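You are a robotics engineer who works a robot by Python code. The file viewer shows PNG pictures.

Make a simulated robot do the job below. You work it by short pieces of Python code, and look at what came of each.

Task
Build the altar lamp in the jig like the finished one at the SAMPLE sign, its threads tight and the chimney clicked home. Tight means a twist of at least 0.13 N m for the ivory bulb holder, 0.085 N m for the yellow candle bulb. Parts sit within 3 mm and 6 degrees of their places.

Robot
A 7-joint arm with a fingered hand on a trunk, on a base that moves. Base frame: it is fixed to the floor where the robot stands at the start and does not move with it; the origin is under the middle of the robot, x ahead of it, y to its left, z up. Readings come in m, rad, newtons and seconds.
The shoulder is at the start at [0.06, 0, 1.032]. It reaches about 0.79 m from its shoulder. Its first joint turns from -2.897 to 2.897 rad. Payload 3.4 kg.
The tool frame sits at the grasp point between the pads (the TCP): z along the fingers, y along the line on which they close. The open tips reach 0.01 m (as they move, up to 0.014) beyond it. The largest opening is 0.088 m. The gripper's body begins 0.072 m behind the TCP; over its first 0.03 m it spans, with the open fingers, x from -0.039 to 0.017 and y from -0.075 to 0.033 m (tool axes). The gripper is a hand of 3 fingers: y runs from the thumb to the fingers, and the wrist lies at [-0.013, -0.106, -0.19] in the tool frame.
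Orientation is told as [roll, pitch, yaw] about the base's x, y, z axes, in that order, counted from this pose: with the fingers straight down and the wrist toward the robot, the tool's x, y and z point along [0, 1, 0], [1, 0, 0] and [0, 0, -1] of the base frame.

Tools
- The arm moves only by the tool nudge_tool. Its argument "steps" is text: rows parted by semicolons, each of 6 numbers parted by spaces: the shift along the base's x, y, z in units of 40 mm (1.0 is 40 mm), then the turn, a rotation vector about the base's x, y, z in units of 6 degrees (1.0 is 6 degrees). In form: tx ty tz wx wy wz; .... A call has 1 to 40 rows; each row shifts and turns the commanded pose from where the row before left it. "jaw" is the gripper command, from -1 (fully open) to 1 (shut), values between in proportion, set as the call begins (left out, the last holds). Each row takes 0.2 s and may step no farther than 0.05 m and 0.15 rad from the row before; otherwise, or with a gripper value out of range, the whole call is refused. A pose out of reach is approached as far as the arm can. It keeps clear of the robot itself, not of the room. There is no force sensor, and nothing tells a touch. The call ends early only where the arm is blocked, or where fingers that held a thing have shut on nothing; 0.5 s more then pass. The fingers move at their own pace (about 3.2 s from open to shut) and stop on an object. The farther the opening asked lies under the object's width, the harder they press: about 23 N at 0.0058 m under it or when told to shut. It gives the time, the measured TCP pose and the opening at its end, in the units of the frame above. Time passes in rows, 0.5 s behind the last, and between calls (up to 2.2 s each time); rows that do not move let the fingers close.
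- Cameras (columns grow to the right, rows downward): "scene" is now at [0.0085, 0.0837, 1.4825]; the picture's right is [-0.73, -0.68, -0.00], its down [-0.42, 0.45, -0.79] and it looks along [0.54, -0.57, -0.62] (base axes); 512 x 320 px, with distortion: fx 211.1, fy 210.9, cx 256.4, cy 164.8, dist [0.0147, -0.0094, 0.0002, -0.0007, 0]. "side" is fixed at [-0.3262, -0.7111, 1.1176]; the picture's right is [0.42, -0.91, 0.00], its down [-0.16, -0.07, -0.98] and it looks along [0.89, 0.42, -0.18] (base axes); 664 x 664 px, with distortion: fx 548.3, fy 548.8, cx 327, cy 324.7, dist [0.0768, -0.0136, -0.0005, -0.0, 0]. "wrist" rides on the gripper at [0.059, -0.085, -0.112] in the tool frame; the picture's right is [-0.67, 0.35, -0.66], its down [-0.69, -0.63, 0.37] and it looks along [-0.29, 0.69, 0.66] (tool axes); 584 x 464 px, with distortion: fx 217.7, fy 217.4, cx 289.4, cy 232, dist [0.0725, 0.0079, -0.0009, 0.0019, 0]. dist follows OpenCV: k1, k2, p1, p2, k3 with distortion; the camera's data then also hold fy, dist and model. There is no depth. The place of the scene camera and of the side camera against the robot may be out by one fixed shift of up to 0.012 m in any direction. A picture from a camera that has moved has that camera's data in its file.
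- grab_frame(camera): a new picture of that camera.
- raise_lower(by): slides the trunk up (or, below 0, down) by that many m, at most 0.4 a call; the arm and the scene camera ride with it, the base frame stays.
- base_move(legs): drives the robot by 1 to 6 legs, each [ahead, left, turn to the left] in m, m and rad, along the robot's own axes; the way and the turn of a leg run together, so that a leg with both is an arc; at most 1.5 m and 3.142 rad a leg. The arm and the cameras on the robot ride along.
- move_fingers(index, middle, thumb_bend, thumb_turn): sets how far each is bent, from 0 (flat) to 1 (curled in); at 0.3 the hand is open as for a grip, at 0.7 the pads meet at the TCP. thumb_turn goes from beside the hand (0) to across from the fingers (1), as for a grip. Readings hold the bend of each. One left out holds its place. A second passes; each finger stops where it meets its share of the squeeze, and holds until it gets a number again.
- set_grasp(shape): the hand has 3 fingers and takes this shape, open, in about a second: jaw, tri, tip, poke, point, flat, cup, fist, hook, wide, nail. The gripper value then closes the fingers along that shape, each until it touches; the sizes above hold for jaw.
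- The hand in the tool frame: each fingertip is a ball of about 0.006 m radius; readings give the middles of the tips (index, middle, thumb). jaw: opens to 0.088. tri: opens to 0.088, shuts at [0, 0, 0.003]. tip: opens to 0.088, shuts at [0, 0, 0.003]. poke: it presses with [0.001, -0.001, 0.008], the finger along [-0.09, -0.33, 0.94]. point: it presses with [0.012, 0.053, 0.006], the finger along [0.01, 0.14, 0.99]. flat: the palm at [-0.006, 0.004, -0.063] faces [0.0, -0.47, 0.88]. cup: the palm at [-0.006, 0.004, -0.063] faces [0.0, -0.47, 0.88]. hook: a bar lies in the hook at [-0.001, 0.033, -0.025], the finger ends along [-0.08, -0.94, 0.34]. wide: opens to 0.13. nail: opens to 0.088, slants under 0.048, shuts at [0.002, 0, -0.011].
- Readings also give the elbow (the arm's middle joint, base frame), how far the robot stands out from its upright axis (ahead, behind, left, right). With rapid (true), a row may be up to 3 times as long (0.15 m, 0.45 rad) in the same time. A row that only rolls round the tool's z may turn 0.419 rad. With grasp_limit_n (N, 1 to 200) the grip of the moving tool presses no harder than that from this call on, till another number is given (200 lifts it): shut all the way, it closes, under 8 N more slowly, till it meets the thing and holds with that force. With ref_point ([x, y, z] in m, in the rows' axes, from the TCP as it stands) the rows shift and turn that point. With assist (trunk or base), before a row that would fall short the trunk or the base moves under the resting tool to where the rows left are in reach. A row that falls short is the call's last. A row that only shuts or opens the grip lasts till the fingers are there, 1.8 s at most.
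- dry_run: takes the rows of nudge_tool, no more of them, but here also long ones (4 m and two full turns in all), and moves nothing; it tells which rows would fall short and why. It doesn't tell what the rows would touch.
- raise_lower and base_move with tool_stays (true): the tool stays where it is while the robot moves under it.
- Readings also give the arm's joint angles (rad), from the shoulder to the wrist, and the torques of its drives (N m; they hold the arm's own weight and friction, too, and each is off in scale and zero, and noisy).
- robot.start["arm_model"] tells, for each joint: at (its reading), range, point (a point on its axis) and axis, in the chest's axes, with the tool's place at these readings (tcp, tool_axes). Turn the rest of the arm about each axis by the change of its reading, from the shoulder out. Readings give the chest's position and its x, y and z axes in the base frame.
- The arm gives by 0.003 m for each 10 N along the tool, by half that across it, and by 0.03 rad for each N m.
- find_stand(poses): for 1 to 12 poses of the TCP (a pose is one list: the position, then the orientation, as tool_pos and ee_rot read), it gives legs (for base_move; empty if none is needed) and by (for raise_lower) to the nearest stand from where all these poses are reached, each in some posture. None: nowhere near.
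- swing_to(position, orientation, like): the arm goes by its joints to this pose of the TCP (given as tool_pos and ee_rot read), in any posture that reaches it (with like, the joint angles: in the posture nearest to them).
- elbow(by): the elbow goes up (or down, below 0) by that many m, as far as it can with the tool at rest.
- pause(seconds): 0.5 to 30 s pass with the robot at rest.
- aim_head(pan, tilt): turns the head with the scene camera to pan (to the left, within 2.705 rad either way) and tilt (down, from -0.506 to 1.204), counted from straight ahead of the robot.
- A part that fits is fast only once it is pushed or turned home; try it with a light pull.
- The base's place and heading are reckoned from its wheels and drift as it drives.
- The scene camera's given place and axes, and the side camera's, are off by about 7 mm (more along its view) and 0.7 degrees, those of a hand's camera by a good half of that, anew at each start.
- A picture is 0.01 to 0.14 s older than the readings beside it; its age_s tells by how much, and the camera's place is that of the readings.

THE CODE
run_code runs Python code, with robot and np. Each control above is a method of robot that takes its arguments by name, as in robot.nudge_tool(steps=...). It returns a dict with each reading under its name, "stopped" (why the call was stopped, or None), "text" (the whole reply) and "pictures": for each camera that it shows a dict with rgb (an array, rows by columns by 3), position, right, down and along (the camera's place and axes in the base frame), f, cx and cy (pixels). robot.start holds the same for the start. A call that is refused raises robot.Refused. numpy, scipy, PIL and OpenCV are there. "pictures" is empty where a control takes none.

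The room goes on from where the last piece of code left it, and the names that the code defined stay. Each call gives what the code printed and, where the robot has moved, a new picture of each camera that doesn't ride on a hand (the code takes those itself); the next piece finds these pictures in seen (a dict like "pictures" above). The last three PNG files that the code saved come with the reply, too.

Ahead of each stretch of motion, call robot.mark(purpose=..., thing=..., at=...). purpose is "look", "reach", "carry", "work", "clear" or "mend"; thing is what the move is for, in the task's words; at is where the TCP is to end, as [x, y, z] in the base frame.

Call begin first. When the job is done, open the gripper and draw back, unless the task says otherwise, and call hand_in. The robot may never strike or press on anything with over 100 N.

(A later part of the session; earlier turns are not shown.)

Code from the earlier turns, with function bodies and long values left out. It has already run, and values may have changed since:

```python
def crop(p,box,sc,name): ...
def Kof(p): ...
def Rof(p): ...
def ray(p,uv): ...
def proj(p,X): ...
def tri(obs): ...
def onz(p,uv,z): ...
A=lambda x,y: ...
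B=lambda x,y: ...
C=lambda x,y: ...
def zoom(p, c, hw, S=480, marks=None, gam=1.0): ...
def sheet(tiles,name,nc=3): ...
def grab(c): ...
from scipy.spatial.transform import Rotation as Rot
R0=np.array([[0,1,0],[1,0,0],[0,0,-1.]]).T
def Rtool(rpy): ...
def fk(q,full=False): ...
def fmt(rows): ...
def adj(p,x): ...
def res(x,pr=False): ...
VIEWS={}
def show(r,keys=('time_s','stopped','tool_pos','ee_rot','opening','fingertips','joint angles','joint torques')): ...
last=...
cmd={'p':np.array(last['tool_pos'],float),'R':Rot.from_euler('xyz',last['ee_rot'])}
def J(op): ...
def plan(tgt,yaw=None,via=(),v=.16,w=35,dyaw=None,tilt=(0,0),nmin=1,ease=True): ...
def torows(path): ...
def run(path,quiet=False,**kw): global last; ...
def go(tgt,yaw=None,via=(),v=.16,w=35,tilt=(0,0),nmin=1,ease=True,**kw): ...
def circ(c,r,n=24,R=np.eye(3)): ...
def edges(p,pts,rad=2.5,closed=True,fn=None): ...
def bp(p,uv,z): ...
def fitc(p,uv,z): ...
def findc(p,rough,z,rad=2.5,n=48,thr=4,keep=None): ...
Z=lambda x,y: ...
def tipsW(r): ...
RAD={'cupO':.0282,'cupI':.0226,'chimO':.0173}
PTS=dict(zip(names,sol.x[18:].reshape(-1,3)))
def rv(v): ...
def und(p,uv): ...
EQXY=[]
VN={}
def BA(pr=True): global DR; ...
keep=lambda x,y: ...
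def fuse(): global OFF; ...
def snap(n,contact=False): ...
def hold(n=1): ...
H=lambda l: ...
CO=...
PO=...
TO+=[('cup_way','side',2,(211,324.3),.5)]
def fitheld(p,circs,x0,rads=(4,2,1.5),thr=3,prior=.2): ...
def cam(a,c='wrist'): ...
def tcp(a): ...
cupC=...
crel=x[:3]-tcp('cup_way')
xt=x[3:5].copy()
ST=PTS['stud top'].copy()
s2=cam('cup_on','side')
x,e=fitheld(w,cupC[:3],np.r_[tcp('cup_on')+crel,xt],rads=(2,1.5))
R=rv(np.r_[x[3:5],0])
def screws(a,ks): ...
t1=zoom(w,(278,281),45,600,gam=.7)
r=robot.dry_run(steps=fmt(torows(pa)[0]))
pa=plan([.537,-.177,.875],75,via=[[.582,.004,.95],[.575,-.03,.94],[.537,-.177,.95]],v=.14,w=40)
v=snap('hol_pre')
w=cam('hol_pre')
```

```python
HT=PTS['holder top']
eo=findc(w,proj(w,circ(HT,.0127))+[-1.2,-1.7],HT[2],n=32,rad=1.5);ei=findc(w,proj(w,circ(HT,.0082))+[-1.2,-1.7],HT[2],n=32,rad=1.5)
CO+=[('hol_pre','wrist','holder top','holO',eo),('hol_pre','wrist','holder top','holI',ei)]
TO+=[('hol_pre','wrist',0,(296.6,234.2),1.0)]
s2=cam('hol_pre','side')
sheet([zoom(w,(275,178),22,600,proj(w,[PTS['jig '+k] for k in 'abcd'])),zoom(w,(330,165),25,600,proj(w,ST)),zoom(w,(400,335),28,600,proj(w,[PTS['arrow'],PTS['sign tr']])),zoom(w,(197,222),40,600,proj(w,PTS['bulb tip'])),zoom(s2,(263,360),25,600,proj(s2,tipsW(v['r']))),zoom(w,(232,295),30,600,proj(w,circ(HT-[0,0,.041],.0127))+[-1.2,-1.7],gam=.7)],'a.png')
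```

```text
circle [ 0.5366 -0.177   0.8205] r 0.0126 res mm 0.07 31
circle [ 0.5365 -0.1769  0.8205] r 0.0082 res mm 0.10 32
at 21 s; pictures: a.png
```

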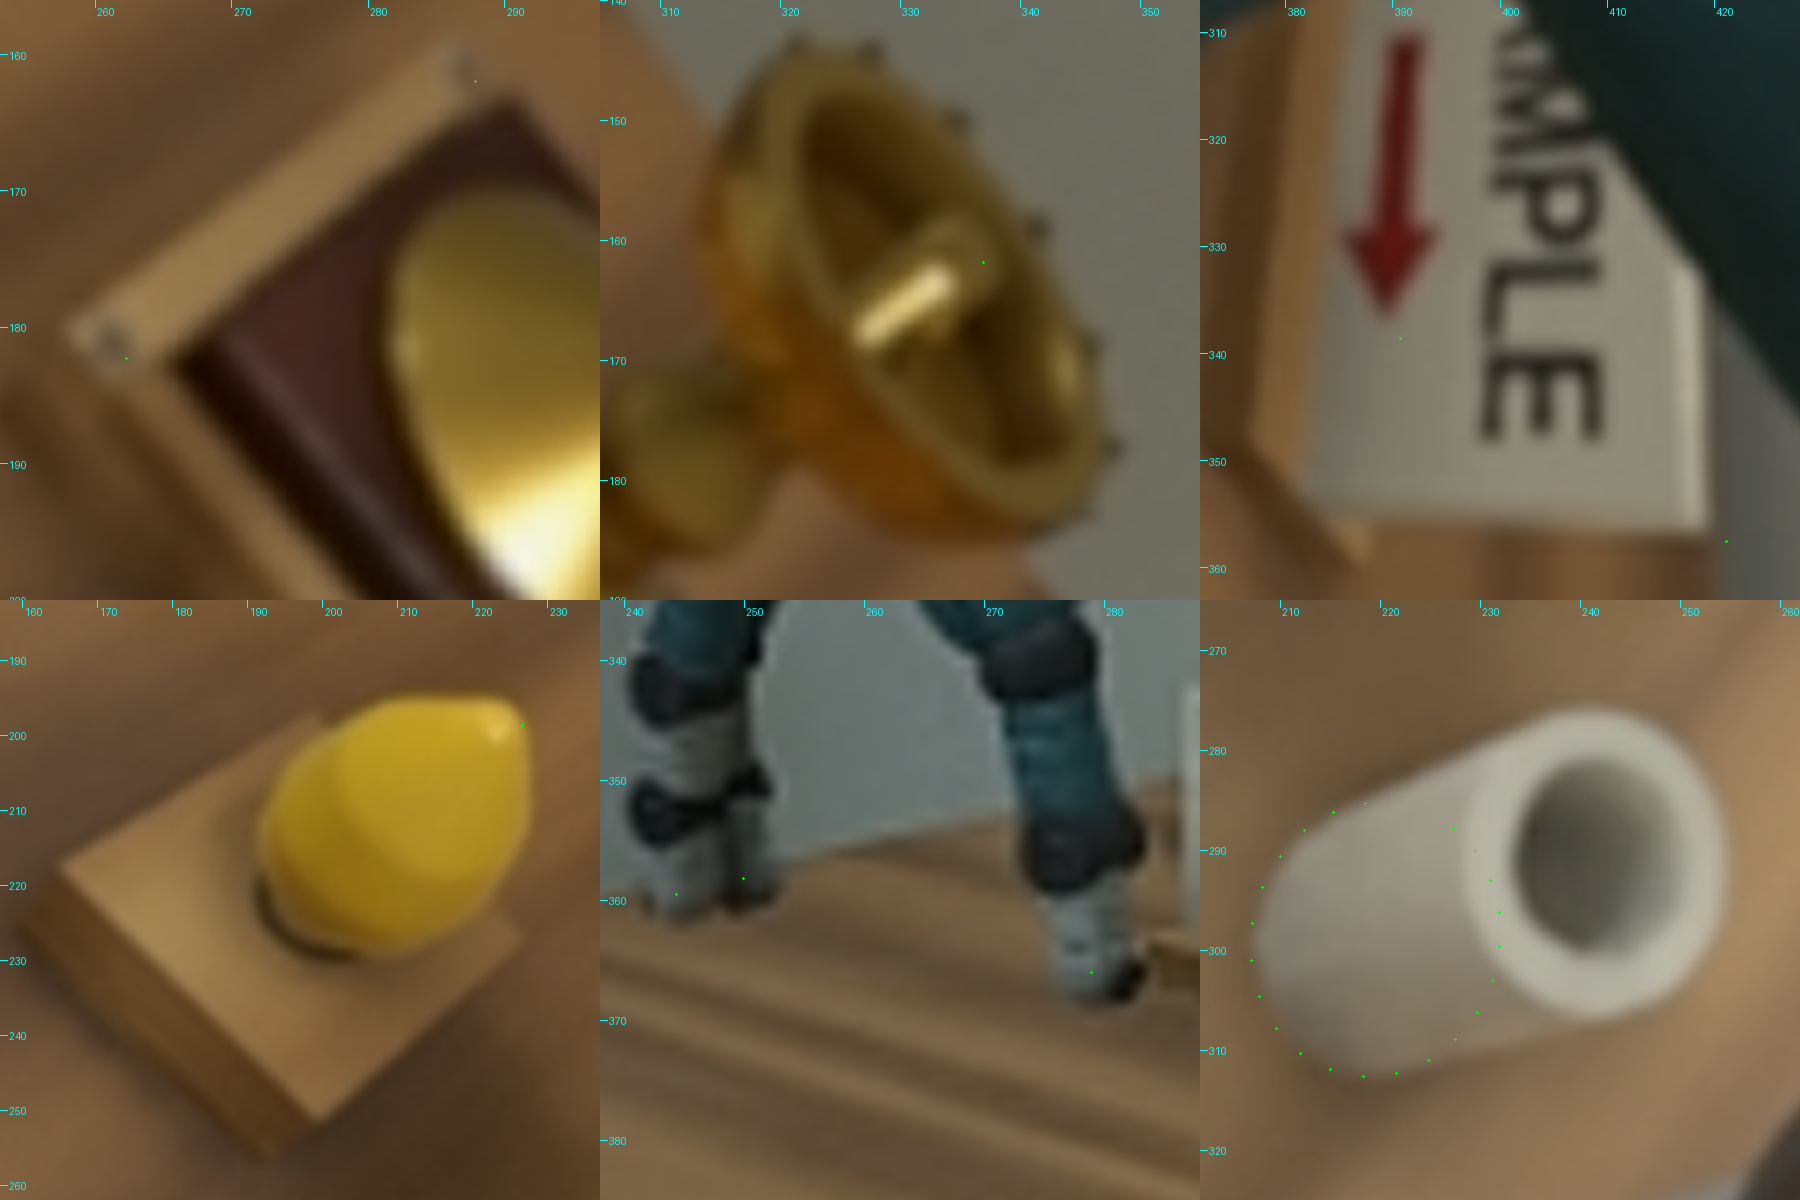

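```python
for n,uv,sg in [('jig b',(261.2,181.1),.3),('jig a',(287.2,161.1),.4),('arrow',(389.3,337),.5),('sign tr',(419.2,356.6),.8),('stud top',(336.2,160.6),.6)]: PO.append(('hol_pre','wrist',n,uv,sg))
TO+=[('hol_pre','side',0,(244.7,359.0),.5),('hol_pre','side',2,(279.0,365.4),.5)]
PO[:]=[o for o in PO if not(o[2]=='fan a' and o[1]=='side')]
BA();HT=PTS['holder top'];ST=PTS['stud top'].copy()
def dry(W):
    rows=[];p=cmd['p'];y=cmd['yaw']
    for t,yy in W:
        t=np.array(t);rows.append(list(t-p)+[0,0,np.radians(yy-y)]);p=t;y=yy
    print(robot.dry_run(steps=fmt(rows))['text'].split('\n')[0])
S=[.581,.002,.90]
dry([([.537,-.177,.81],75),([.537,-.177,.93],85),(S,165),(S,0),(S,-135),(S,0),(S,165),(S,0),(S,-135),(S,0),(S,165)])
dry([([.537,-.177,.81],75),([.537,-.177,.93],85),(S,180),(S,10),(S,-90),(S,-180),(S,-90),(S,10),(S,180),(S,10),(S,-90),(S,-180),(S,-90),(S,10),(S,180)])
```

```text
big ('start', 'side', 'jig b') [-0.4893  0.7876]
  bigT ('start', 'wrist', 2) [ 1.656  -3.4693]
  bigT ('cup_at', 'wrist', 0) [-0.3301 -1.385 ]
  bigT ('cup_at', 'wrist', 1) [-1.4839  0.8976]
  bigC ('cup_at', 'wrist', 'cup', 'cupO') 0.4046286543736031
wrist [-0.0003 -0.0026 -0.0015 -0.0002 -0.0013 -0.0038] [0.0004 0.0004 0.0006 0.0016 0.0017 0.0016] side [ 0.0051 -0.0082  0.0031 -0.0011 -0.002   0.0082] drift [ 0.0014 -0.0023  0.0008]
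  cup_at [-0.0001  0.0003 -0.0005 -0.0003  0.0003 -0.    ]
  cup_on [ 0.0002 -0.0005 -0.0003 -0.0006 -0.0009  0.    ]
  cup_over [ 0.0001  0.0005 -0.      0.0006 -0.0001  0.    ]
  cup_pre [0.0001 0.0001 0.0002 0.0001 0.0004 0.0003]
  cup_way [-0.0004 -0.0002 -0.      0.0001  0.0011  0.0001]
  hol_pre [ 0.0003 -0.0002  0.0005 -0.0005 -0.0009 -0.0006]
  stand [-0.0003  0.     -0.0002  0.0006 -0.0001  0.0005]
  start [ 0.     -0.      0.0003  0.0004 -0.001   0.0001]
  stud top [0.5801 0.0026 0.8783] [0.0005 0.0005 0.0006]
  bulb tip [ 0.4839 -0.1272  0.8522] [0.002  0.0015 0.0016]
  holder top [ 0.5371 -0.1776  0.8207] [0.0005 0.0004 0.0005]
  cup [ 0.7057 -0.4148  0.793 ] [0.0005 0.0006 0.0008]
  chim top [ 0.7398 -0.2998  0.8959] [0.0014 0.0006 0.0011]
  jig b [ 0.5274 -0.0216  0.7963] [0.0005 0.0005 0.0006]
  jig a [0.556  0.0552 0.7963] [0.0005 0.0005 0.0007]
  jig c [ 0.604  -0.0499  0.7962] [0.0006 0.0005 0.0007]
  tab fl [0.5203 0.2133 0.7787] [0.002  0.0018 0.0016]
  cupH [ 0.7057 -0.4148  0.783 ] [0.0005 0.0006 0.0009]
  flange [0.5801 0.0026 0.8604] [0.0005 0.0005 0.0007]
  jig d [0.6324 0.0269 0.7963] [0.0006 0.0005 0.0007]
{'cupO': 0.0286, 'cupI': 0.0229, 'chimO': 0.0176, 'cupH': 0.0054, 'flange': 0.0142, 'stud': 0.0039, 'holO': 0.0127, 'holI': 0.0082}
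every row is in reach
Traceback (most recent call last):
  File "code25", line 13, in <module>
    dry([([.537,-.177,.81],75),([.537,-.177,.93],85),(S,180),(S,10),(S,-90),(S,-180),(S,-90),(S,10),(S,180),(S,10),(S,-90),(S,-180),(S,-90),(S,10),(S,180)])
    ~~~^^^^^^^^^^^^^^^^^^^^^^^^^^^^^^^^^^^^^^^^^^^^^^^^^^^^^^^^^^^^^^^^^^^^^^^^^^^^^^^^^^^^^^^^^^^^^^^^^^^^^^^^^^^^^^^^^^^^^^^^^^^^^^^^^^^^^^^^^^^^^^^^^^^^^
  File "code25", line 10, in dry
    print(robot.dry_run(steps=fmt(rows))['text'].split('\n')[0])
          ~~~~~~~~~~~~~^^^^^^^^^^^^^^^^^
Refused: row 15 goes too far
at 21 s; pictures: scene, side
```

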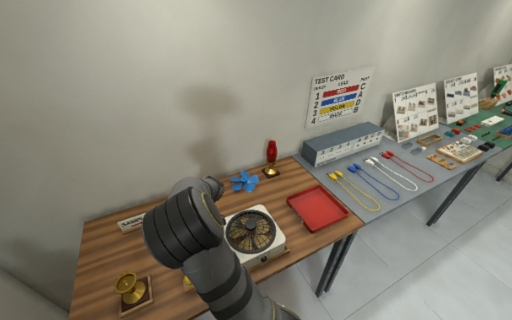

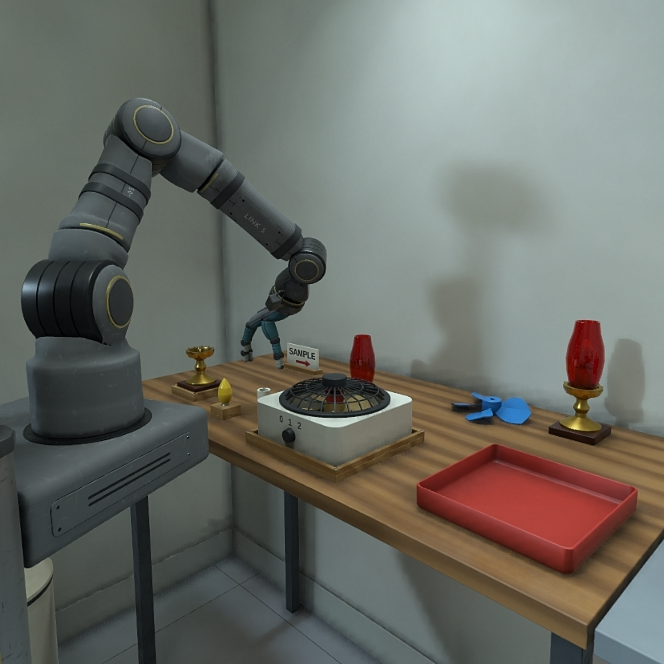

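```python
def Rz(y): return Rot.from_euler('z',y,degrees=True).as_matrix()@R0
off=tcp('hol_pre')-cmd['p'];print(off)
T=np.r_[HT[:2],.8125]-Rz(75)@[-.0015,0,0]-off
go(T,75,v=.07,jaw=J(.046))
v=snap('hol_at');w=cam('hol_at')
keepH=lambda x,y:True
t1=zoom(w,(283,280),45,700,np.r_[proj(w,circ(HT,.0127)),proj(w,circ(HT-[0,0,.040],.0127)),proj(w,tipsW(v['r']))],gam=.8)
t1.save('a.png');show(last)
```

```text
[ 0.0005 -0.0007  0.0012]
t 22.9 stop None pos [0.5363, -0.1773, 0.8117] yaw 75.0 err mm [ 1.1 -0.8  0.4] mrad [-2. -4.  1.] open 0.0454 tq [0.01, -9.08, -2.19, -2.98, 0.28, 0.28, 0.05]
hol_at fused [ 0.5361 -0.1775  0.8117] tool-cmd [ 1.1 -0.8  0.4] cam-cmd [ 2.3 -2.6  0.5] OFF [ 0.4 -0.6  0.4]
{'time_s': 22.9, 'stopped': None, 'tool_pos': [0.5363, -0.1773, 0.8117], 'ee_rot': [-0.004, 0.001, 1.31], 'opening': 0.0454, 'fingertips': [[0.0053, 0.029, 0.0036], [-0.0092, 0.0285, 0.0033], [0.0001, -0.0288, 0.0029]], 'joint angles': [-0.232, 0.696, -0.705, 1.965, 1.229, 1.201, -2.524], 'joint torques': [0.01, -9.08, -2.19, -2.98, 0.28, 0.28, 0.05]}
at 23 s; pictures: scene, side, a.png
```

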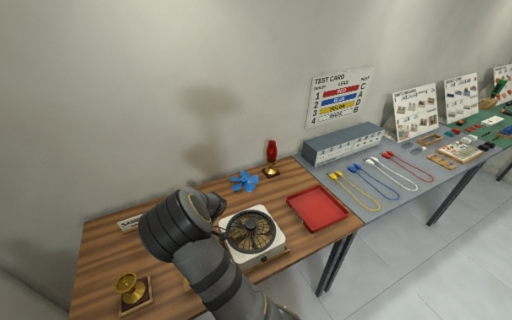

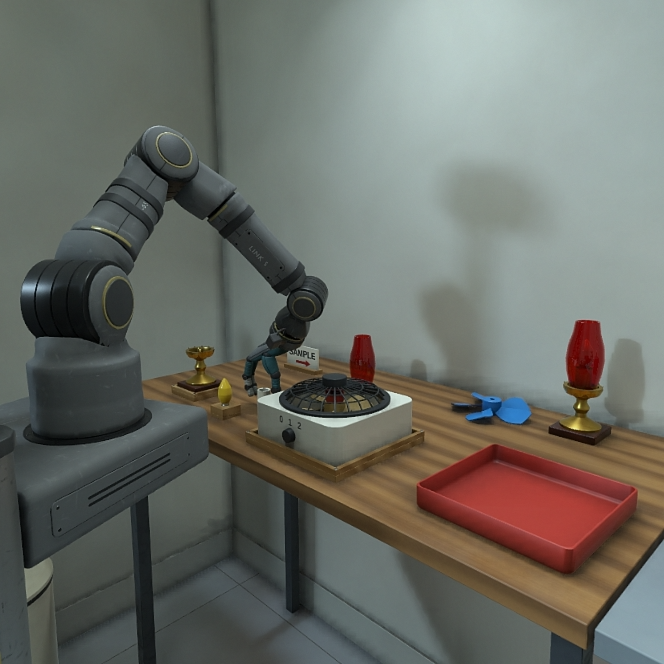

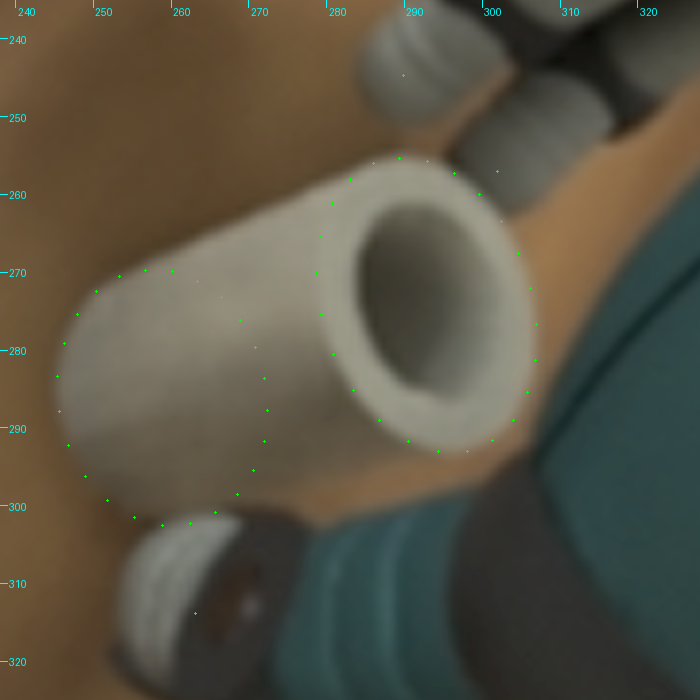

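```python
eo=findc(w,proj(w,circ(HT,.0127)),HT[2],n=32,rad=1.5,thr=2.5);ei=findc(w,proj(w,circ(HT,.0082)),HT[2],n=32,rad=1.5,thr=2.5)
CO+=[('hol_at','wrist','holder top','holO',eo),('hol_at','wrist','holder top','holI',ei)]
eb=findc(w,proj(w,circ(HT-[0,0,.04],.0127)),HT[2]-.04,n=48,rad=1.5,thr=2.5,keep=lambda x,y:x<255)
PTS['holder bot']=HT-[0,0,.04];EQXY.append(('holder bot','holder top'));CO.append(('hol_at','wrist','holder bot','holO',eb))
TO+=[('hol_at','wrist',0,(290.3,244.4),.4)]
run(hold(1),jaw=1,grasp_limit_n=14);show(last)
v=snap('hol_grip');w=cam('hol_grip')
zoom(w,(283,280),45,700,np.r_[proj(w,circ(HT,.0127)),proj(w,circ(HT-[0,0,.040],.0127)),proj(w,tipsW(v['r']))],gam=.8).save('a.png')
BA(False);print(PTS['holder top'],PTS['holder bot'],PTS['stud top'],PTS['flange'])
```

```text
circle [ 0.537  -0.1775  0.8207] r 0.0127 res mm 0.03 30
circle [ 0.5367 -0.1774  0.8207] r 0.0083 res mm 0.13 32
circle [ 0.5368 -0.1774  0.7807] r 0.0124 res mm 0.11 20
t 25.0 stop None pos [0.5363, -0.1773, 0.8118] yaw 75.0 err mm [ 1.1 -0.8  0.5] mrad [-2. -4.  1.] open 0.016 tq [0.06, -9.09, -2.44, -3.1, 0.21, 0.39, 0.08]
{'time_s': 25.0, 'stopped': None, 'tool_pos': [0.5363, -0.1773, 0.8118], 'ee_rot': [-0.004, 0.001, 1.31], 'opening': 0.016, 'fingertips': [[0.0063, 0.0119, 0.0041], [-0.0093, 0.0132, 0.0035], [-0.0001, -0.0181, 0.0018]], 'joint angles': [-0.232, 0.695, -0.705, 1.965, 1.229, 1.199, -2.524], 'joint torques': [0.06, -9.09, -2.44, -3.1, 0.21, 0.39, 0.08]}
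hol_grip fused [ 0.5362 -0.1776  0.8118] tool-cmd [ 1.1 -0.8  0.5] cam-cmd [ 2.3 -2.6  0.6] OFF [ 0.5 -0.7  0.4]
[ 0.5371 -0.1777  0.8206] [ 0.5371 -0.1777  0.7811] [0.5801 0.0025 0.8783] [0.5801 0.0025 0.8603]
at 25 s; pictures: scene, side, a.png
```

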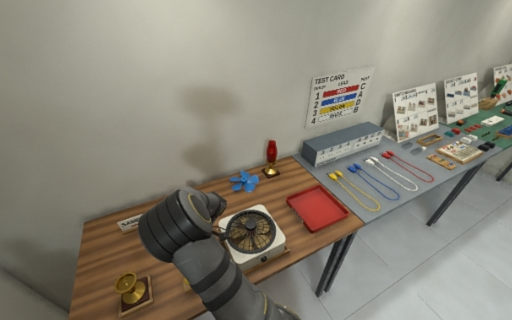

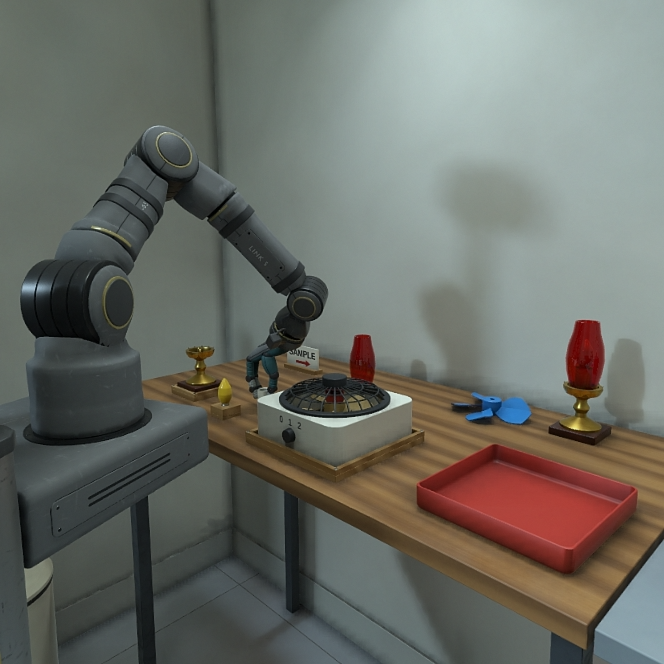

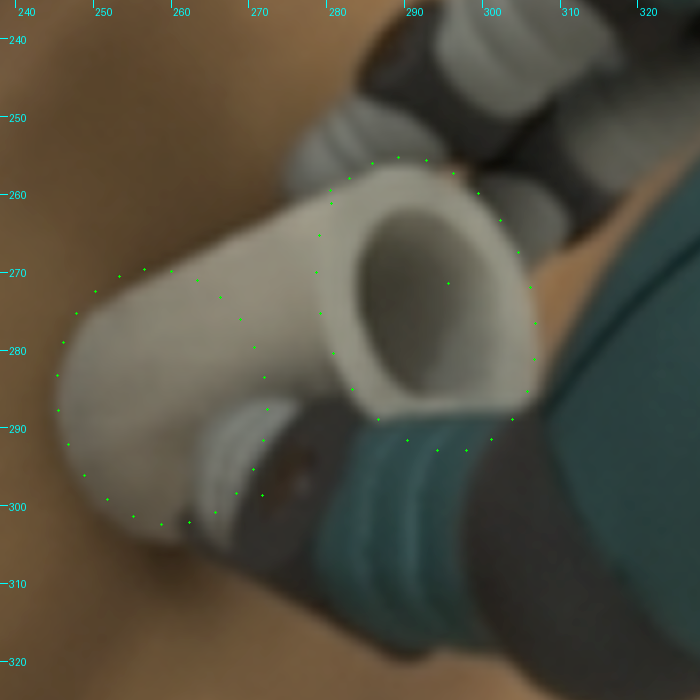

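```python
LH=.040
holC=[(0,.0127,40,lambda x,y:y<285),(0,.0082,32,lambda x,y:True),(-LH,.0127,48,lambda x,y:x<256)]
def relpose(a,x):
    V=VIEWS[a];Rt=rv(VN.get(a,np.zeros(6))[3:])@V['Rt'];c=(x[:3]-tcp(a))@Rt;n=rv(np.r_[x[3:5],0])[:,2]@Rt
    print('in tool: centre',c,'axis',n);return c,n
def guess(a,c,n):
    V=VIEWS[a];nw=V['Rt']@n;return np.r_[tcp(a)+V['Rt']@c,-nw[1],nw[0]]
x,e=fitheld(w,holC,np.r_[HT,-.03,0],rads=(3,2,1.5),thr=2.5);hc,hn=relpose('hol_grip',x)
ST=PTS['stud top'].copy()
robot.mark(purpose='carry',thing='ivory bulb holder',at=[.580,.0025,.909])
pa=plan([.578,.002,.925],160,via=[[.5355,-.177,.93],[.54,-.16,.95],[.578,.002,.97]],v=.14,w=36)
r=robot.dry_run(steps=fmt(torows(pa)[0]));print(r['text']);print(np.array([np.r_[a[0],a[1]] for a in pa]))
if 'fall short' not in r['text']:
    run(pa);show(last);print(last['elbow'])
    v=snap('hol_over');w=cam('hol_over');s2=cam('hol_over','side')
    x,e=fitheld(w,holC,guess('hol_over',hc,hn),rads=(3,2,1.5),thr=2.5);hc,hn=relpose('hol_over',x);R=rv(np.r_[x[3:5],0])
    sheet([zoom(w,(270,282),50,700,np.r_[e,proj(w,circ(ST,.0039))],gam=.8),zoom(s2,(199,335),28,700,np.r_[proj(s2,circ(x[:3],.0127,24,R)),proj(s2,circ(x[:3]-R[:,2]*LH,.0127,24,R))])],'a.png');crop(w,(0,0,584,464),2,'b.png')
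```

```text
held [ 0.537  -0.1782  0.8209] tilt deg [-1.3637 -1.2069] sd [0.0002 0.0002 0.0003 0.0038 0.0032] res px 0.23589367838539155
in tool: centre [-0.001  -0.0003 -0.0091] axis [ 0.0222  0.0171 -0.9996]
every row is in reach
fingertips at the last pose, as now bent (base frame): [[0.564, 0.0, 0.922], [0.568, 0.014, 0.923], [0.595, -0.005, 0.924]]
[[  0.5352  -0.1765   0.8197  77.4792]
 [  0.5353  -0.1762   0.8365  82.4375]
 [  0.5359  -0.1744   0.8604  89.5208]
 [  0.5371  -0.1698   0.8838  96.6042]
 [  0.5395  -0.1602   0.9056 103.6875]
 [  0.5433  -0.1447   0.9233 110.7708]
 [  0.548   -0.1248   0.9356 117.8542]
 [  0.5533  -0.1028   0.9435 124.9375]
 [  0.5587  -0.0799   0.948  132.0208]
 [  0.5642  -0.0566   0.9496 139.1042]
 [  0.5697  -0.0334   0.9482 146.1875]
 [  0.575   -0.0109   0.9419 153.2708]
 [  0.5776   0.0004   0.9319 157.875 ]
 [  0.578    0.002    0.925  160.    ]]
t 28.2 stop None pos [0.579, 0.0015, 0.9255] yaw 160.0 err mm [ 1.  -0.5  0.5] mrad [-5.  2.  0.] open 0.0142 tq [0.15, -12.63, -1.16, -4.39, 0.07, 0.36, 0.02]
{'time_s': 28.2, 'stopped': None, 'tool_pos': [0.579, 0.0015, 0.9255], 'ee_rot': [0.005, 0.0, 2.793], 'opening': 0.0142, 'fingertips': [[0.004, 0.0116, 0.0044], [-0.0098, 0.0129, 0.0034], [0.0001, -0.0183, 0.0035]], 'joint angles': [-0.414, 0.871, -0.346, 1.037, 0.552, 1.861, -2.688], 'joint torques': [0.15, -12.63, -1.16, -4.39, 0.07, 0.36, 0.02]}
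[0.3773, -0.0646, 1.1755]
hol_over fused [0.5789 0.0012 0.9254] tool-cmd [ 1.  -0.5  0.5] cam-cmd [ 1.8 -1.2  0.3] OFF [ 0.6 -0.7  0.4]
held [0.5803 0.0031 0.9344] tilt deg [ 1.2301 -2.1392] sd [0.0002 0.0002 0.0002 0.0029 0.0035] res px 0.23628427753112935
in tool: centre [-0.0022 -0.0007 -0.009 ] axis [ 0.0371  0.028  -0.9989]
at 28 s; pictures: scene, side, a.png, b.png
```

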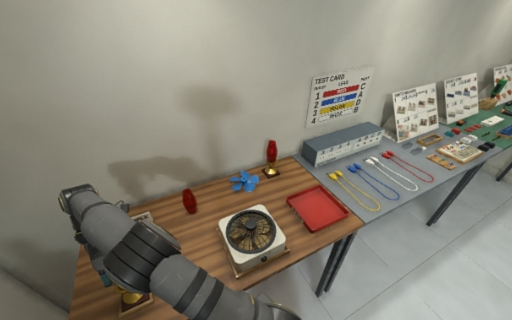

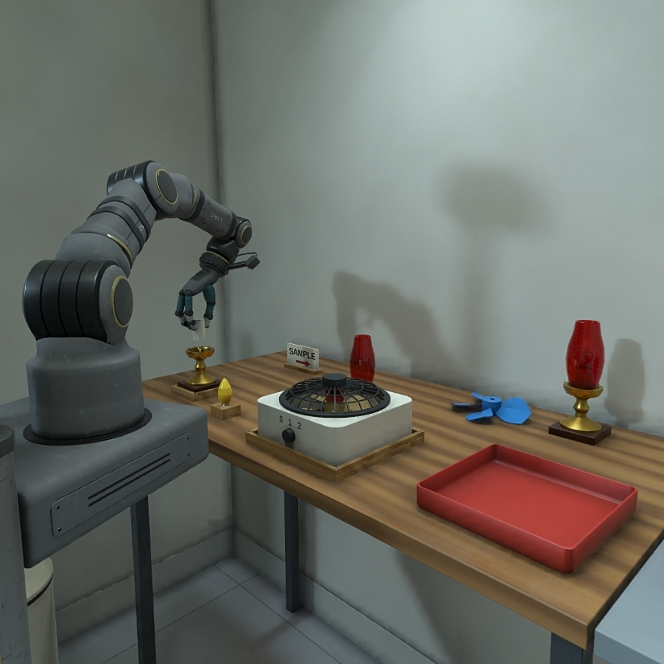

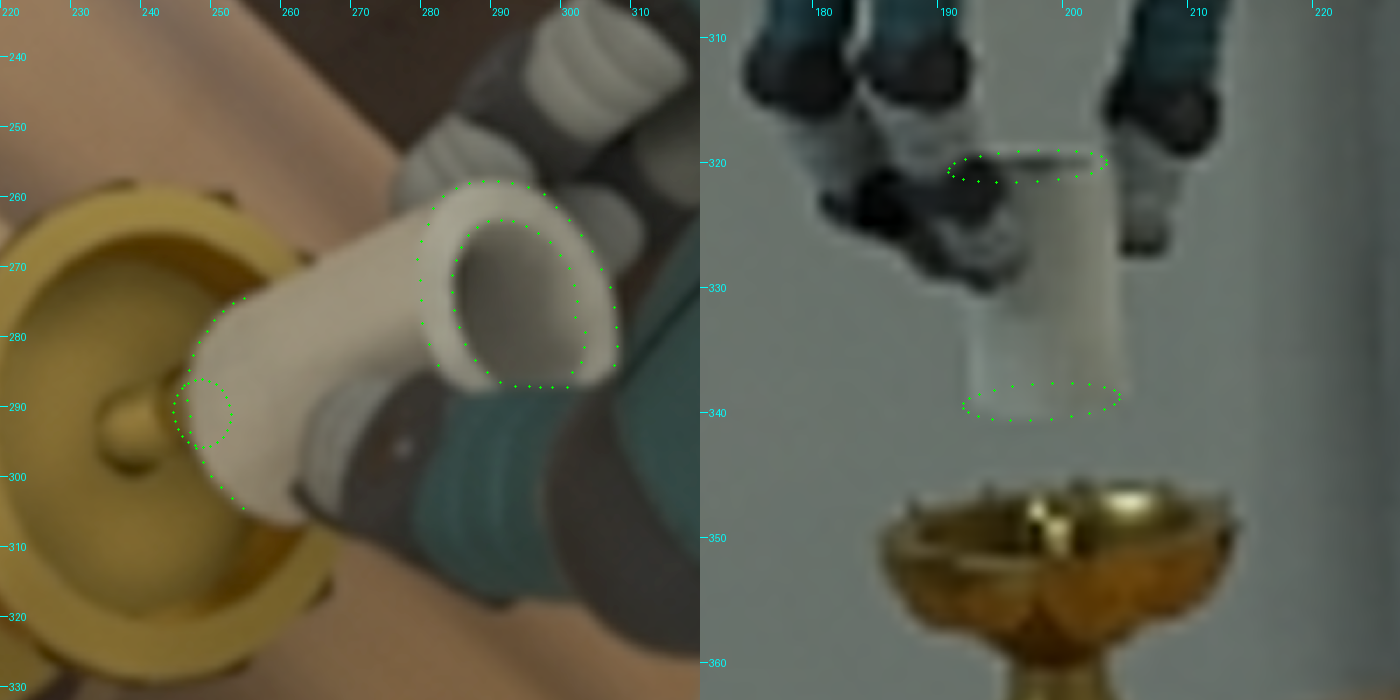

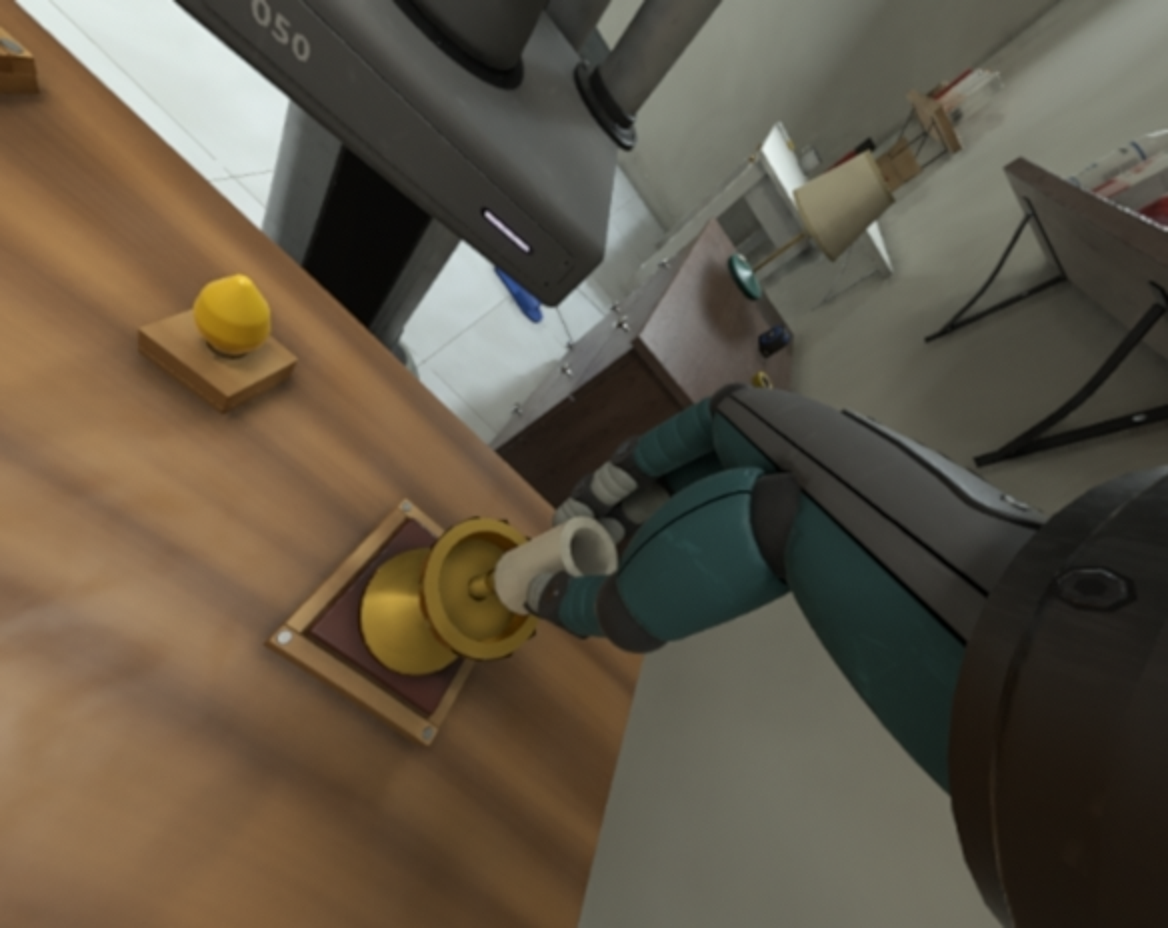

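```python
screws('hol_over','bcd')
PTS['cup2']=np.r_[ST[:2],.8733]
kp=lambda x,y:(x<245 or y>310 or y<268)
eO=findc(w,proj(w,circ(PTS['cup2'],.0286)),.8733,keep=kp);eI=findc(w,proj(w,circ(PTS['cup2'],.0229)),.8733,keep=kp)
CO+=[('hol_over','wrist','cup2','cupO',eO),('hol_over','wrist','cup2','cupI',eI)]
wf=cam('cup_free');eI2=findc(wf,proj(wf,circ(PTS['cup2'],.0229)),.8733,keep=cupC[1][3]);eO2=findc(wf,proj(wf,circ(PTS['cup2'],.0286)),.8733,keep=cupC[0][3])
CO+=[('cup_free','wrist','cup2','cupO',eO2),('cup_free','wrist','cup2','cupI',eI2)];screws('cup_free','abd')
CO.append(('cup_free','wrist','stud top','stud',findc(wf,proj(wf,circ(ST,.0039)),ST[2],rad=1.5,n=24,thr=2)))
BA();ST=PTS['stud top'].copy()
w=cam('hol_over');s2=cam('hol_over','side')
holC=[(0,.0127,40,lambda x,y:y<284),(0,.0082,32,lambda x,y:y<284),(-LH,.0126,48,lambda x,y:x<256)]
x,e=fitheld(w,holC,guess('hol_over',hc,hn),rads=(3,2,1.5),thr=2.5);hc,hn=relpose('hol_over',x);R=rv(np.r_[x[3:5],0]);print('bottom',x[:3]-R[:,2]*LH)
sheet([zoom(w,(260,290),50,700,np.r_[e,eO,eI,proj(w,circ(ST-[0,0,.015],.005))],gam=.8),zoom(s2,(199,335),22,700,np.r_[proj(s2,circ(x[:3],.0127,24,R)),proj(s2,circ(x[:3]-R[:,2]*LH,.0127,24,R)),proj(s2,circ(PTS['cup2'],.0286))])],'a.png')
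```

```text
hol_over b [ 0.1675 -1.1275]
hol_over c [ 0.4765 -1.6077]
hol_over d [-0.1144 -1.4619]
circle [0.5798 0.0014 0.8733] r 0.0284 res mm 0.11 36
circle [0.5798 0.0014 0.8733] r 0.0228 res mm 0.09 32
circle [0.581  0.0025 0.8733] r 0.0225 res mm 0.06 16
circle [0.5805 0.0022 0.8733] r 0.0287 res mm 0.07 15
cup_free a [-1.4375  0.4424]
cup_free b [-0.8785  0.8967]
cup_free d [-0.5906 -0.0325]
circle [0.5799 0.0026 0.8783] r 0.0040 res mm 0.08 24
  big ('start', 'side', 'cup') [-0.8277 -0.2056]
  big ('start', 'side', 'jig b') [-0.4978  0.8363]
  bigT ('start', 'wrist', 2) [ 1.695  -4.2157]
  bigT ('cup_at', 'wrist', 0) [-0.2284 -1.662 ]
  bigT ('cup_at', 'wrist', 1) [-1.402   0.6279]
  bigC ('cup_at', 'wrist', 'cup', 'cupO') 0.40364422160781444
  bigC ('hol_at', 'wrist', 'holder top', 'holI') 0.5712350339340763
wrist [-0.0002 -0.0022 -0.0017  0.0008 -0.002  -0.0047] [0.0004 0.0003 0.0005 0.0015 0.0015 0.0014] side [ 0.0061 -0.0082  0.0027 -0.0011 -0.0029  0.0079] drift [ 0.0016 -0.0026  0.0004]
  cup_at [-0.0001  0.0003 -0.0005 -0.0003  0.0003 -0.    ]
  cup_free [ 0.0003 -0.0005 -0.0004 -0.0009 -0.0009 -0.    ]
  cup_on [ 0.     -0.0005 -0.0001 -0.0003 -0.0007 -0.    ]
  cup_over [-0.0002  0.0006 -0.      0.0007  0.0002 -0.    ]
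  cup_pre [0.0001 0.0001 0.0001 0.0001 0.0005 0.0003]
  cup_way [-0.0006 -0.0001  0.0001  0.0003  0.0014  0.0002]
  hol_at [ 0.      0.     -0.0001 -0.      0.0007  0.    ]
  hol_over [ 0.0007  0.0002  0.0001 -0.0002 -0.0003  0.0003]
  hol_pre [-0.0001 -0.      0.0005 -0.0003 -0.0008 -0.0004]
  stand [-0.0002 -0.0001 -0.0002  0.0002 -0.0003 -0.    ]
  start [ 0.     -0.      0.0003  0.0001 -0.0012  0.    ]
  stud top [0.5797 0.0024 0.8785] [0.0004 0.0003 0.0005]
  bulb tip [ 0.4836 -0.1275  0.8522] [0.002  0.0015 0.0016]
  holder top [ 0.537  -0.1778  0.8207] [0.0004 0.0003 0.0005]
  cup [ 0.7054 -0.4147  0.7934] [0.0004 0.0004 0.0006]
  chim top [ 0.7394 -0.2999  0.896 ] [0.0013 0.0005 0.001 ]
  jig b [ 0.5269 -0.0218  0.7962] [0.0003 0.0003 0.0005]
  jig a [0.5555 0.0551 0.7962] [0.0004 0.0004 0.0006]
  jig c [ 0.6037 -0.0499  0.7961] [0.0004 0.0003 0.0006]
  tab fl [0.5197 0.2132 0.7787] [0.0019 0.0017 0.0015]
  cupH [ 0.7054 -0.4147  0.7834] [0.0004 0.0004 0.0007]
  flange [0.5797 0.0024 0.8604] [0.0004 0.0003 0.0007]
  jig d [0.6321 0.0269 0.7961] [0.0004 0.0004 0.0006]
  holder bot [ 0.537  -0.1779  0.7812] [0.0004 0.0003 0.0006]
  cup2 [0.5806 0.0019 0.8732] [0.0003 0.0003 0.0004]
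{'cupO': 0.0286, 'cupI': 0.0228, 'chimO': 0.0176, 'cupH': 0.0053, 'flange': 0.0142, 'stud': 0.004, 'holO': 0.0127, 'holI': 0.0083}
held [0.5814 0.0031 0.9348] tilt deg [ 1.1019 -2.0655] sd [0.0002 0.0002 0.0003 0.0033 0.0045] res px 0.23010499599553746
in tool: centre [-0.0021 -0.0011 -0.0093] axis [ 0.0346  0.0272 -0.999 ]
bottom [0.5829 0.0039 0.8949]
at 28 s; pictures: a.png
```

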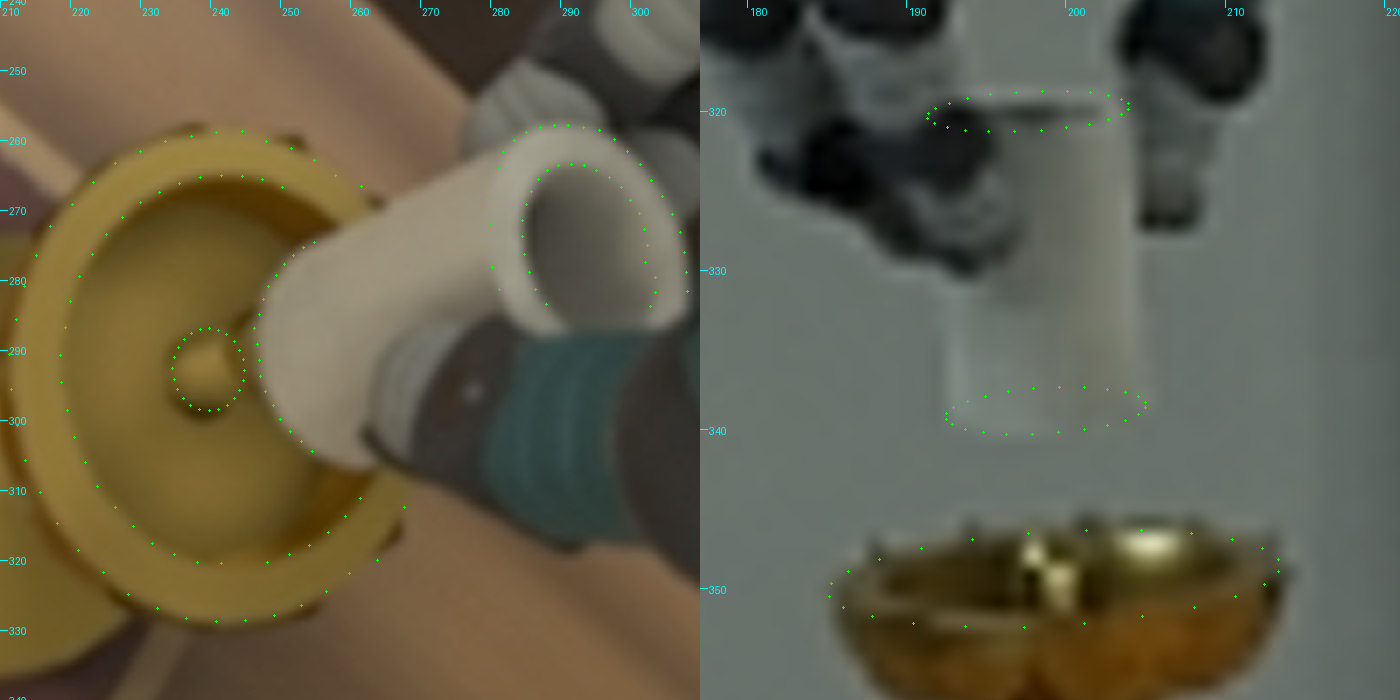

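```python
AXY=np.array([.5801,.0023])
def Rfull(yaw,tilt): return Rot.from_euler('xyz',[tilt[0],tilt[1],yaw],degrees=True).as_matrix()@R0
def objpose(z,yaw,bt,tilt,off): return np.r_[AXY,z]-Rfull(yaw,tilt)@bt-off
hb=hc-hn*LH;htilt=np.degrees([.032,-.025]);off=tcp('hol_over')-cmd['p'];print(off,hb)
def chk(a,contact=True,pic=True):
    global hc2,hn2
    v=snap(a,contact=contact);w=cam(a);s2=cam(a,'side')
    x,e=fitheld(w,holC,guess(a,hc2,hn2),rads=(3,2,1.5),thr=2.5);hc2,hn2=relpose(a,x);R=rv(np.r_[x[3:5],0]);print('bottom',x[:3]-R[:,2]*LH,'tips',last['fingertips'])
    if pic: sheet([zoom(w,(270,282),50,600,e,gam=.8),zoom(s2,(199,343),22,600,np.r_[proj(s2,circ(x[:3],.0127,24,R))])],'a.png')
    return x
hc2,hn2=hc,hn
T=objpose(.8755,160,hb,htilt,off)
go(T,160,via=[T+[0,0,.014],T+[0,0,.01]],v=.025,tilt=htilt)
x=chk('hol_on')
```

```text
[ 0.0017 -0.0005  0.0005] [-0.0035 -0.0022  0.0306]
t 29.9 stop None pos [0.5765, 0.0007, 0.9067] yaw 160.0 err mm [ 0.2 -0.2  0.9] mrad [-3. -3. -2.] open 0.0142 tq [-0.31, -12.65, -1.06, -4.62, 0.13, 0.4, 0.09]
hol_on fused [0.577  0.0005 0.9064] tool-cmd [ 0.2 -0.2  0.9] cam-cmd [ 1.3 -0.6  0.4] OFF [ 0.6 -0.7  0.4]
held [0.5792 0.0024 0.9157] tilt deg [ 0.1434 -0.2199] sd [0.0003 0.0003 0.0003 0.0038 0.0049] res px 0.21601619533050828
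in tool: centre [-0.0021 -0.0012 -0.0094] axis [ 0.0379  0.0235 -0.999 ]
bottom [0.5793 0.0025 0.8757] tips [[0.004, 0.0116, 0.0044], [-0.0098, 0.0129, 0.0034], [0.0001, -0.0183, 0.0035]]
at 30 s; pictures: scene, side, a.png
```

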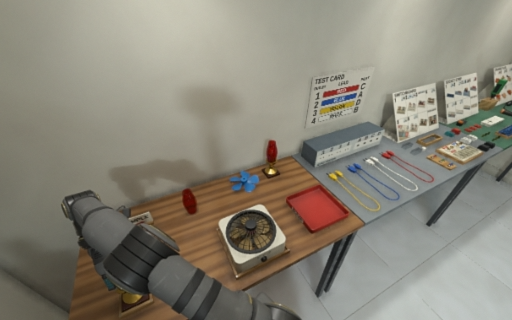

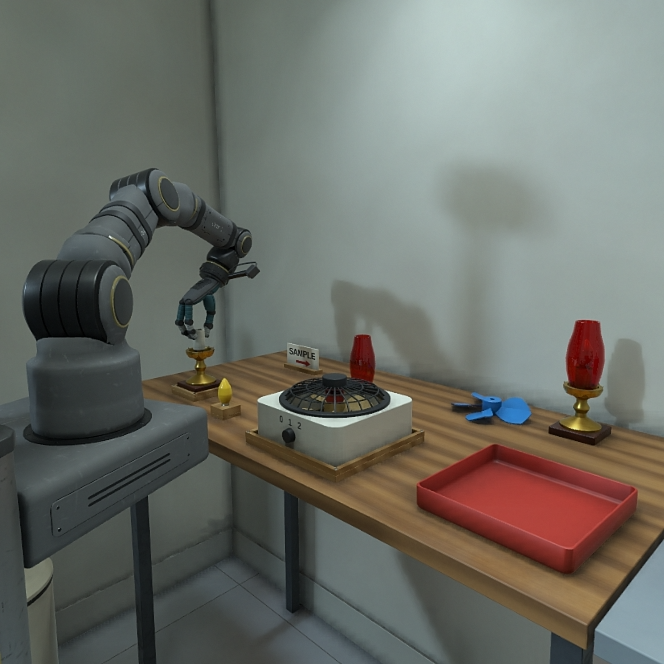

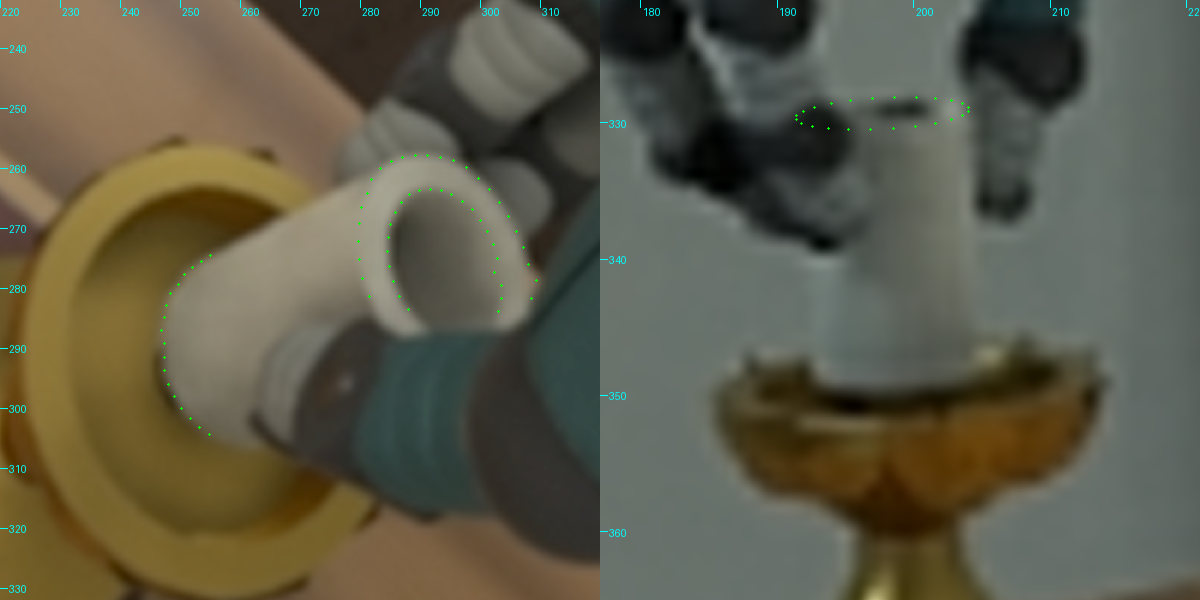

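```python
zb=.8755;tip0=np.array(last['fingertips']);tq0=np.array(last['joint torques'])
off=off-[.0004,0,0]
for i in range(5):
    zb-=.002
    go(objpose(zb,160,hb,htilt,off),160,tilt=htilt)
    d=np.array(last['fingertips'])-tip0;dq=np.array(last['joint torques'])-tq0
    print(zb,np.round(d*1e3,1).tolist(),dq)
    if np.abs(d).max()>.00025 or dq[1]>1.0: break
x=chk('hol_touch')
```

```text
t 30.6 stop None pos [0.5768, 0.0001, 0.9053] yaw 160.0 err mm [ 0.1 -0.8  1.5] mrad [-3. -3. -2.] open 0.0142 tq [0.25, -12.64, -1.34, -4.32, 0.12, 0.3, 0.01]
0.8734999999999999 [[0.0, 0.0, 0.0], [0.0, 0.0, 0.0], [0.0, 0.0, 0.0]] [ 0.56  0.01 -0.28  0.3  -0.01 -0.1  -0.08]
t 31.1 stop None pos [0.5774, 0.0005, 0.9031] yaw 160.0 err mm [ 0.7 -0.4  1.3] mrad [-3. -3. -2.] open 0.0142 tq [-0.19, -12.87, -1.32, -3.94, 0.1, 0.41, 0.03]
0.8714999999999999 [[0.0, 0.0, 0.0], [0.0, 0.0, 0.0], [0.0, 0.0, 0.0]] [ 0.12 -0.22 -0.26  0.68 -0.03  0.01 -0.06]
t 32.2 stop None pos [0.5759, 0.0002, 0.9013] yaw 160.0 err mm [-0.8 -0.7  1.5] mrad [-3. -3. -2.] open 0.014 tq [-0.66, -14.0, -1.16, -4.09, 0.13, 0.7, 0.09]
0.8694999999999999 [[0.0, 0.0, 0.0], [0.0, 0.0, 0.0], [0.0, 0.0, 0.0]] [-0.35 -1.35 -0.1   0.53  0.    0.3   0.  ]
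t 32.7 stop None pos [0.5757, 0.0002, 0.9009] yaw 160.0 err mm [-1.  -0.7  3.1] mrad [-3. -3. -2.] open 0.0141 tq [-0.44, -11.8, -0.86, -3.27, 0.05, 0.51, 0.05]
0.8674999999999999 [[0.0, 0.0, 0.0], [-0.1, -0.7, -0.7], [0.0, 0.0, 0.0]] [-0.13  0.85  0.2   1.35 -0.08  0.11 -0.04]
hol_touch fused [ 0.5772 -0.0005  0.9005] tool-cmd [-1.  -0.7  3.1] cam-cmd [ 1.9 -2.   2.4] OFF [ 0.6 -0.7  0.4]
held [0.5794 0.0017 0.9096] tilt deg [ 0.4565 -0.0344] sd [0.0003 0.0003 0.0003 0.0034 0.0049] res px 0.26458482370060166
in tool: centre [-0.0024 -0.0012 -0.0092] axis [ 0.0414  0.0185 -0.999 ]
bottom [0.5794 0.002  0.8696] tips [[0.004, 0.0116, 0.0044], [-0.0099, 0.0122, 0.0027], [0.0001, -0.0183, 0.0035]]
at 33 s; pictures: scene, side, a.png
```

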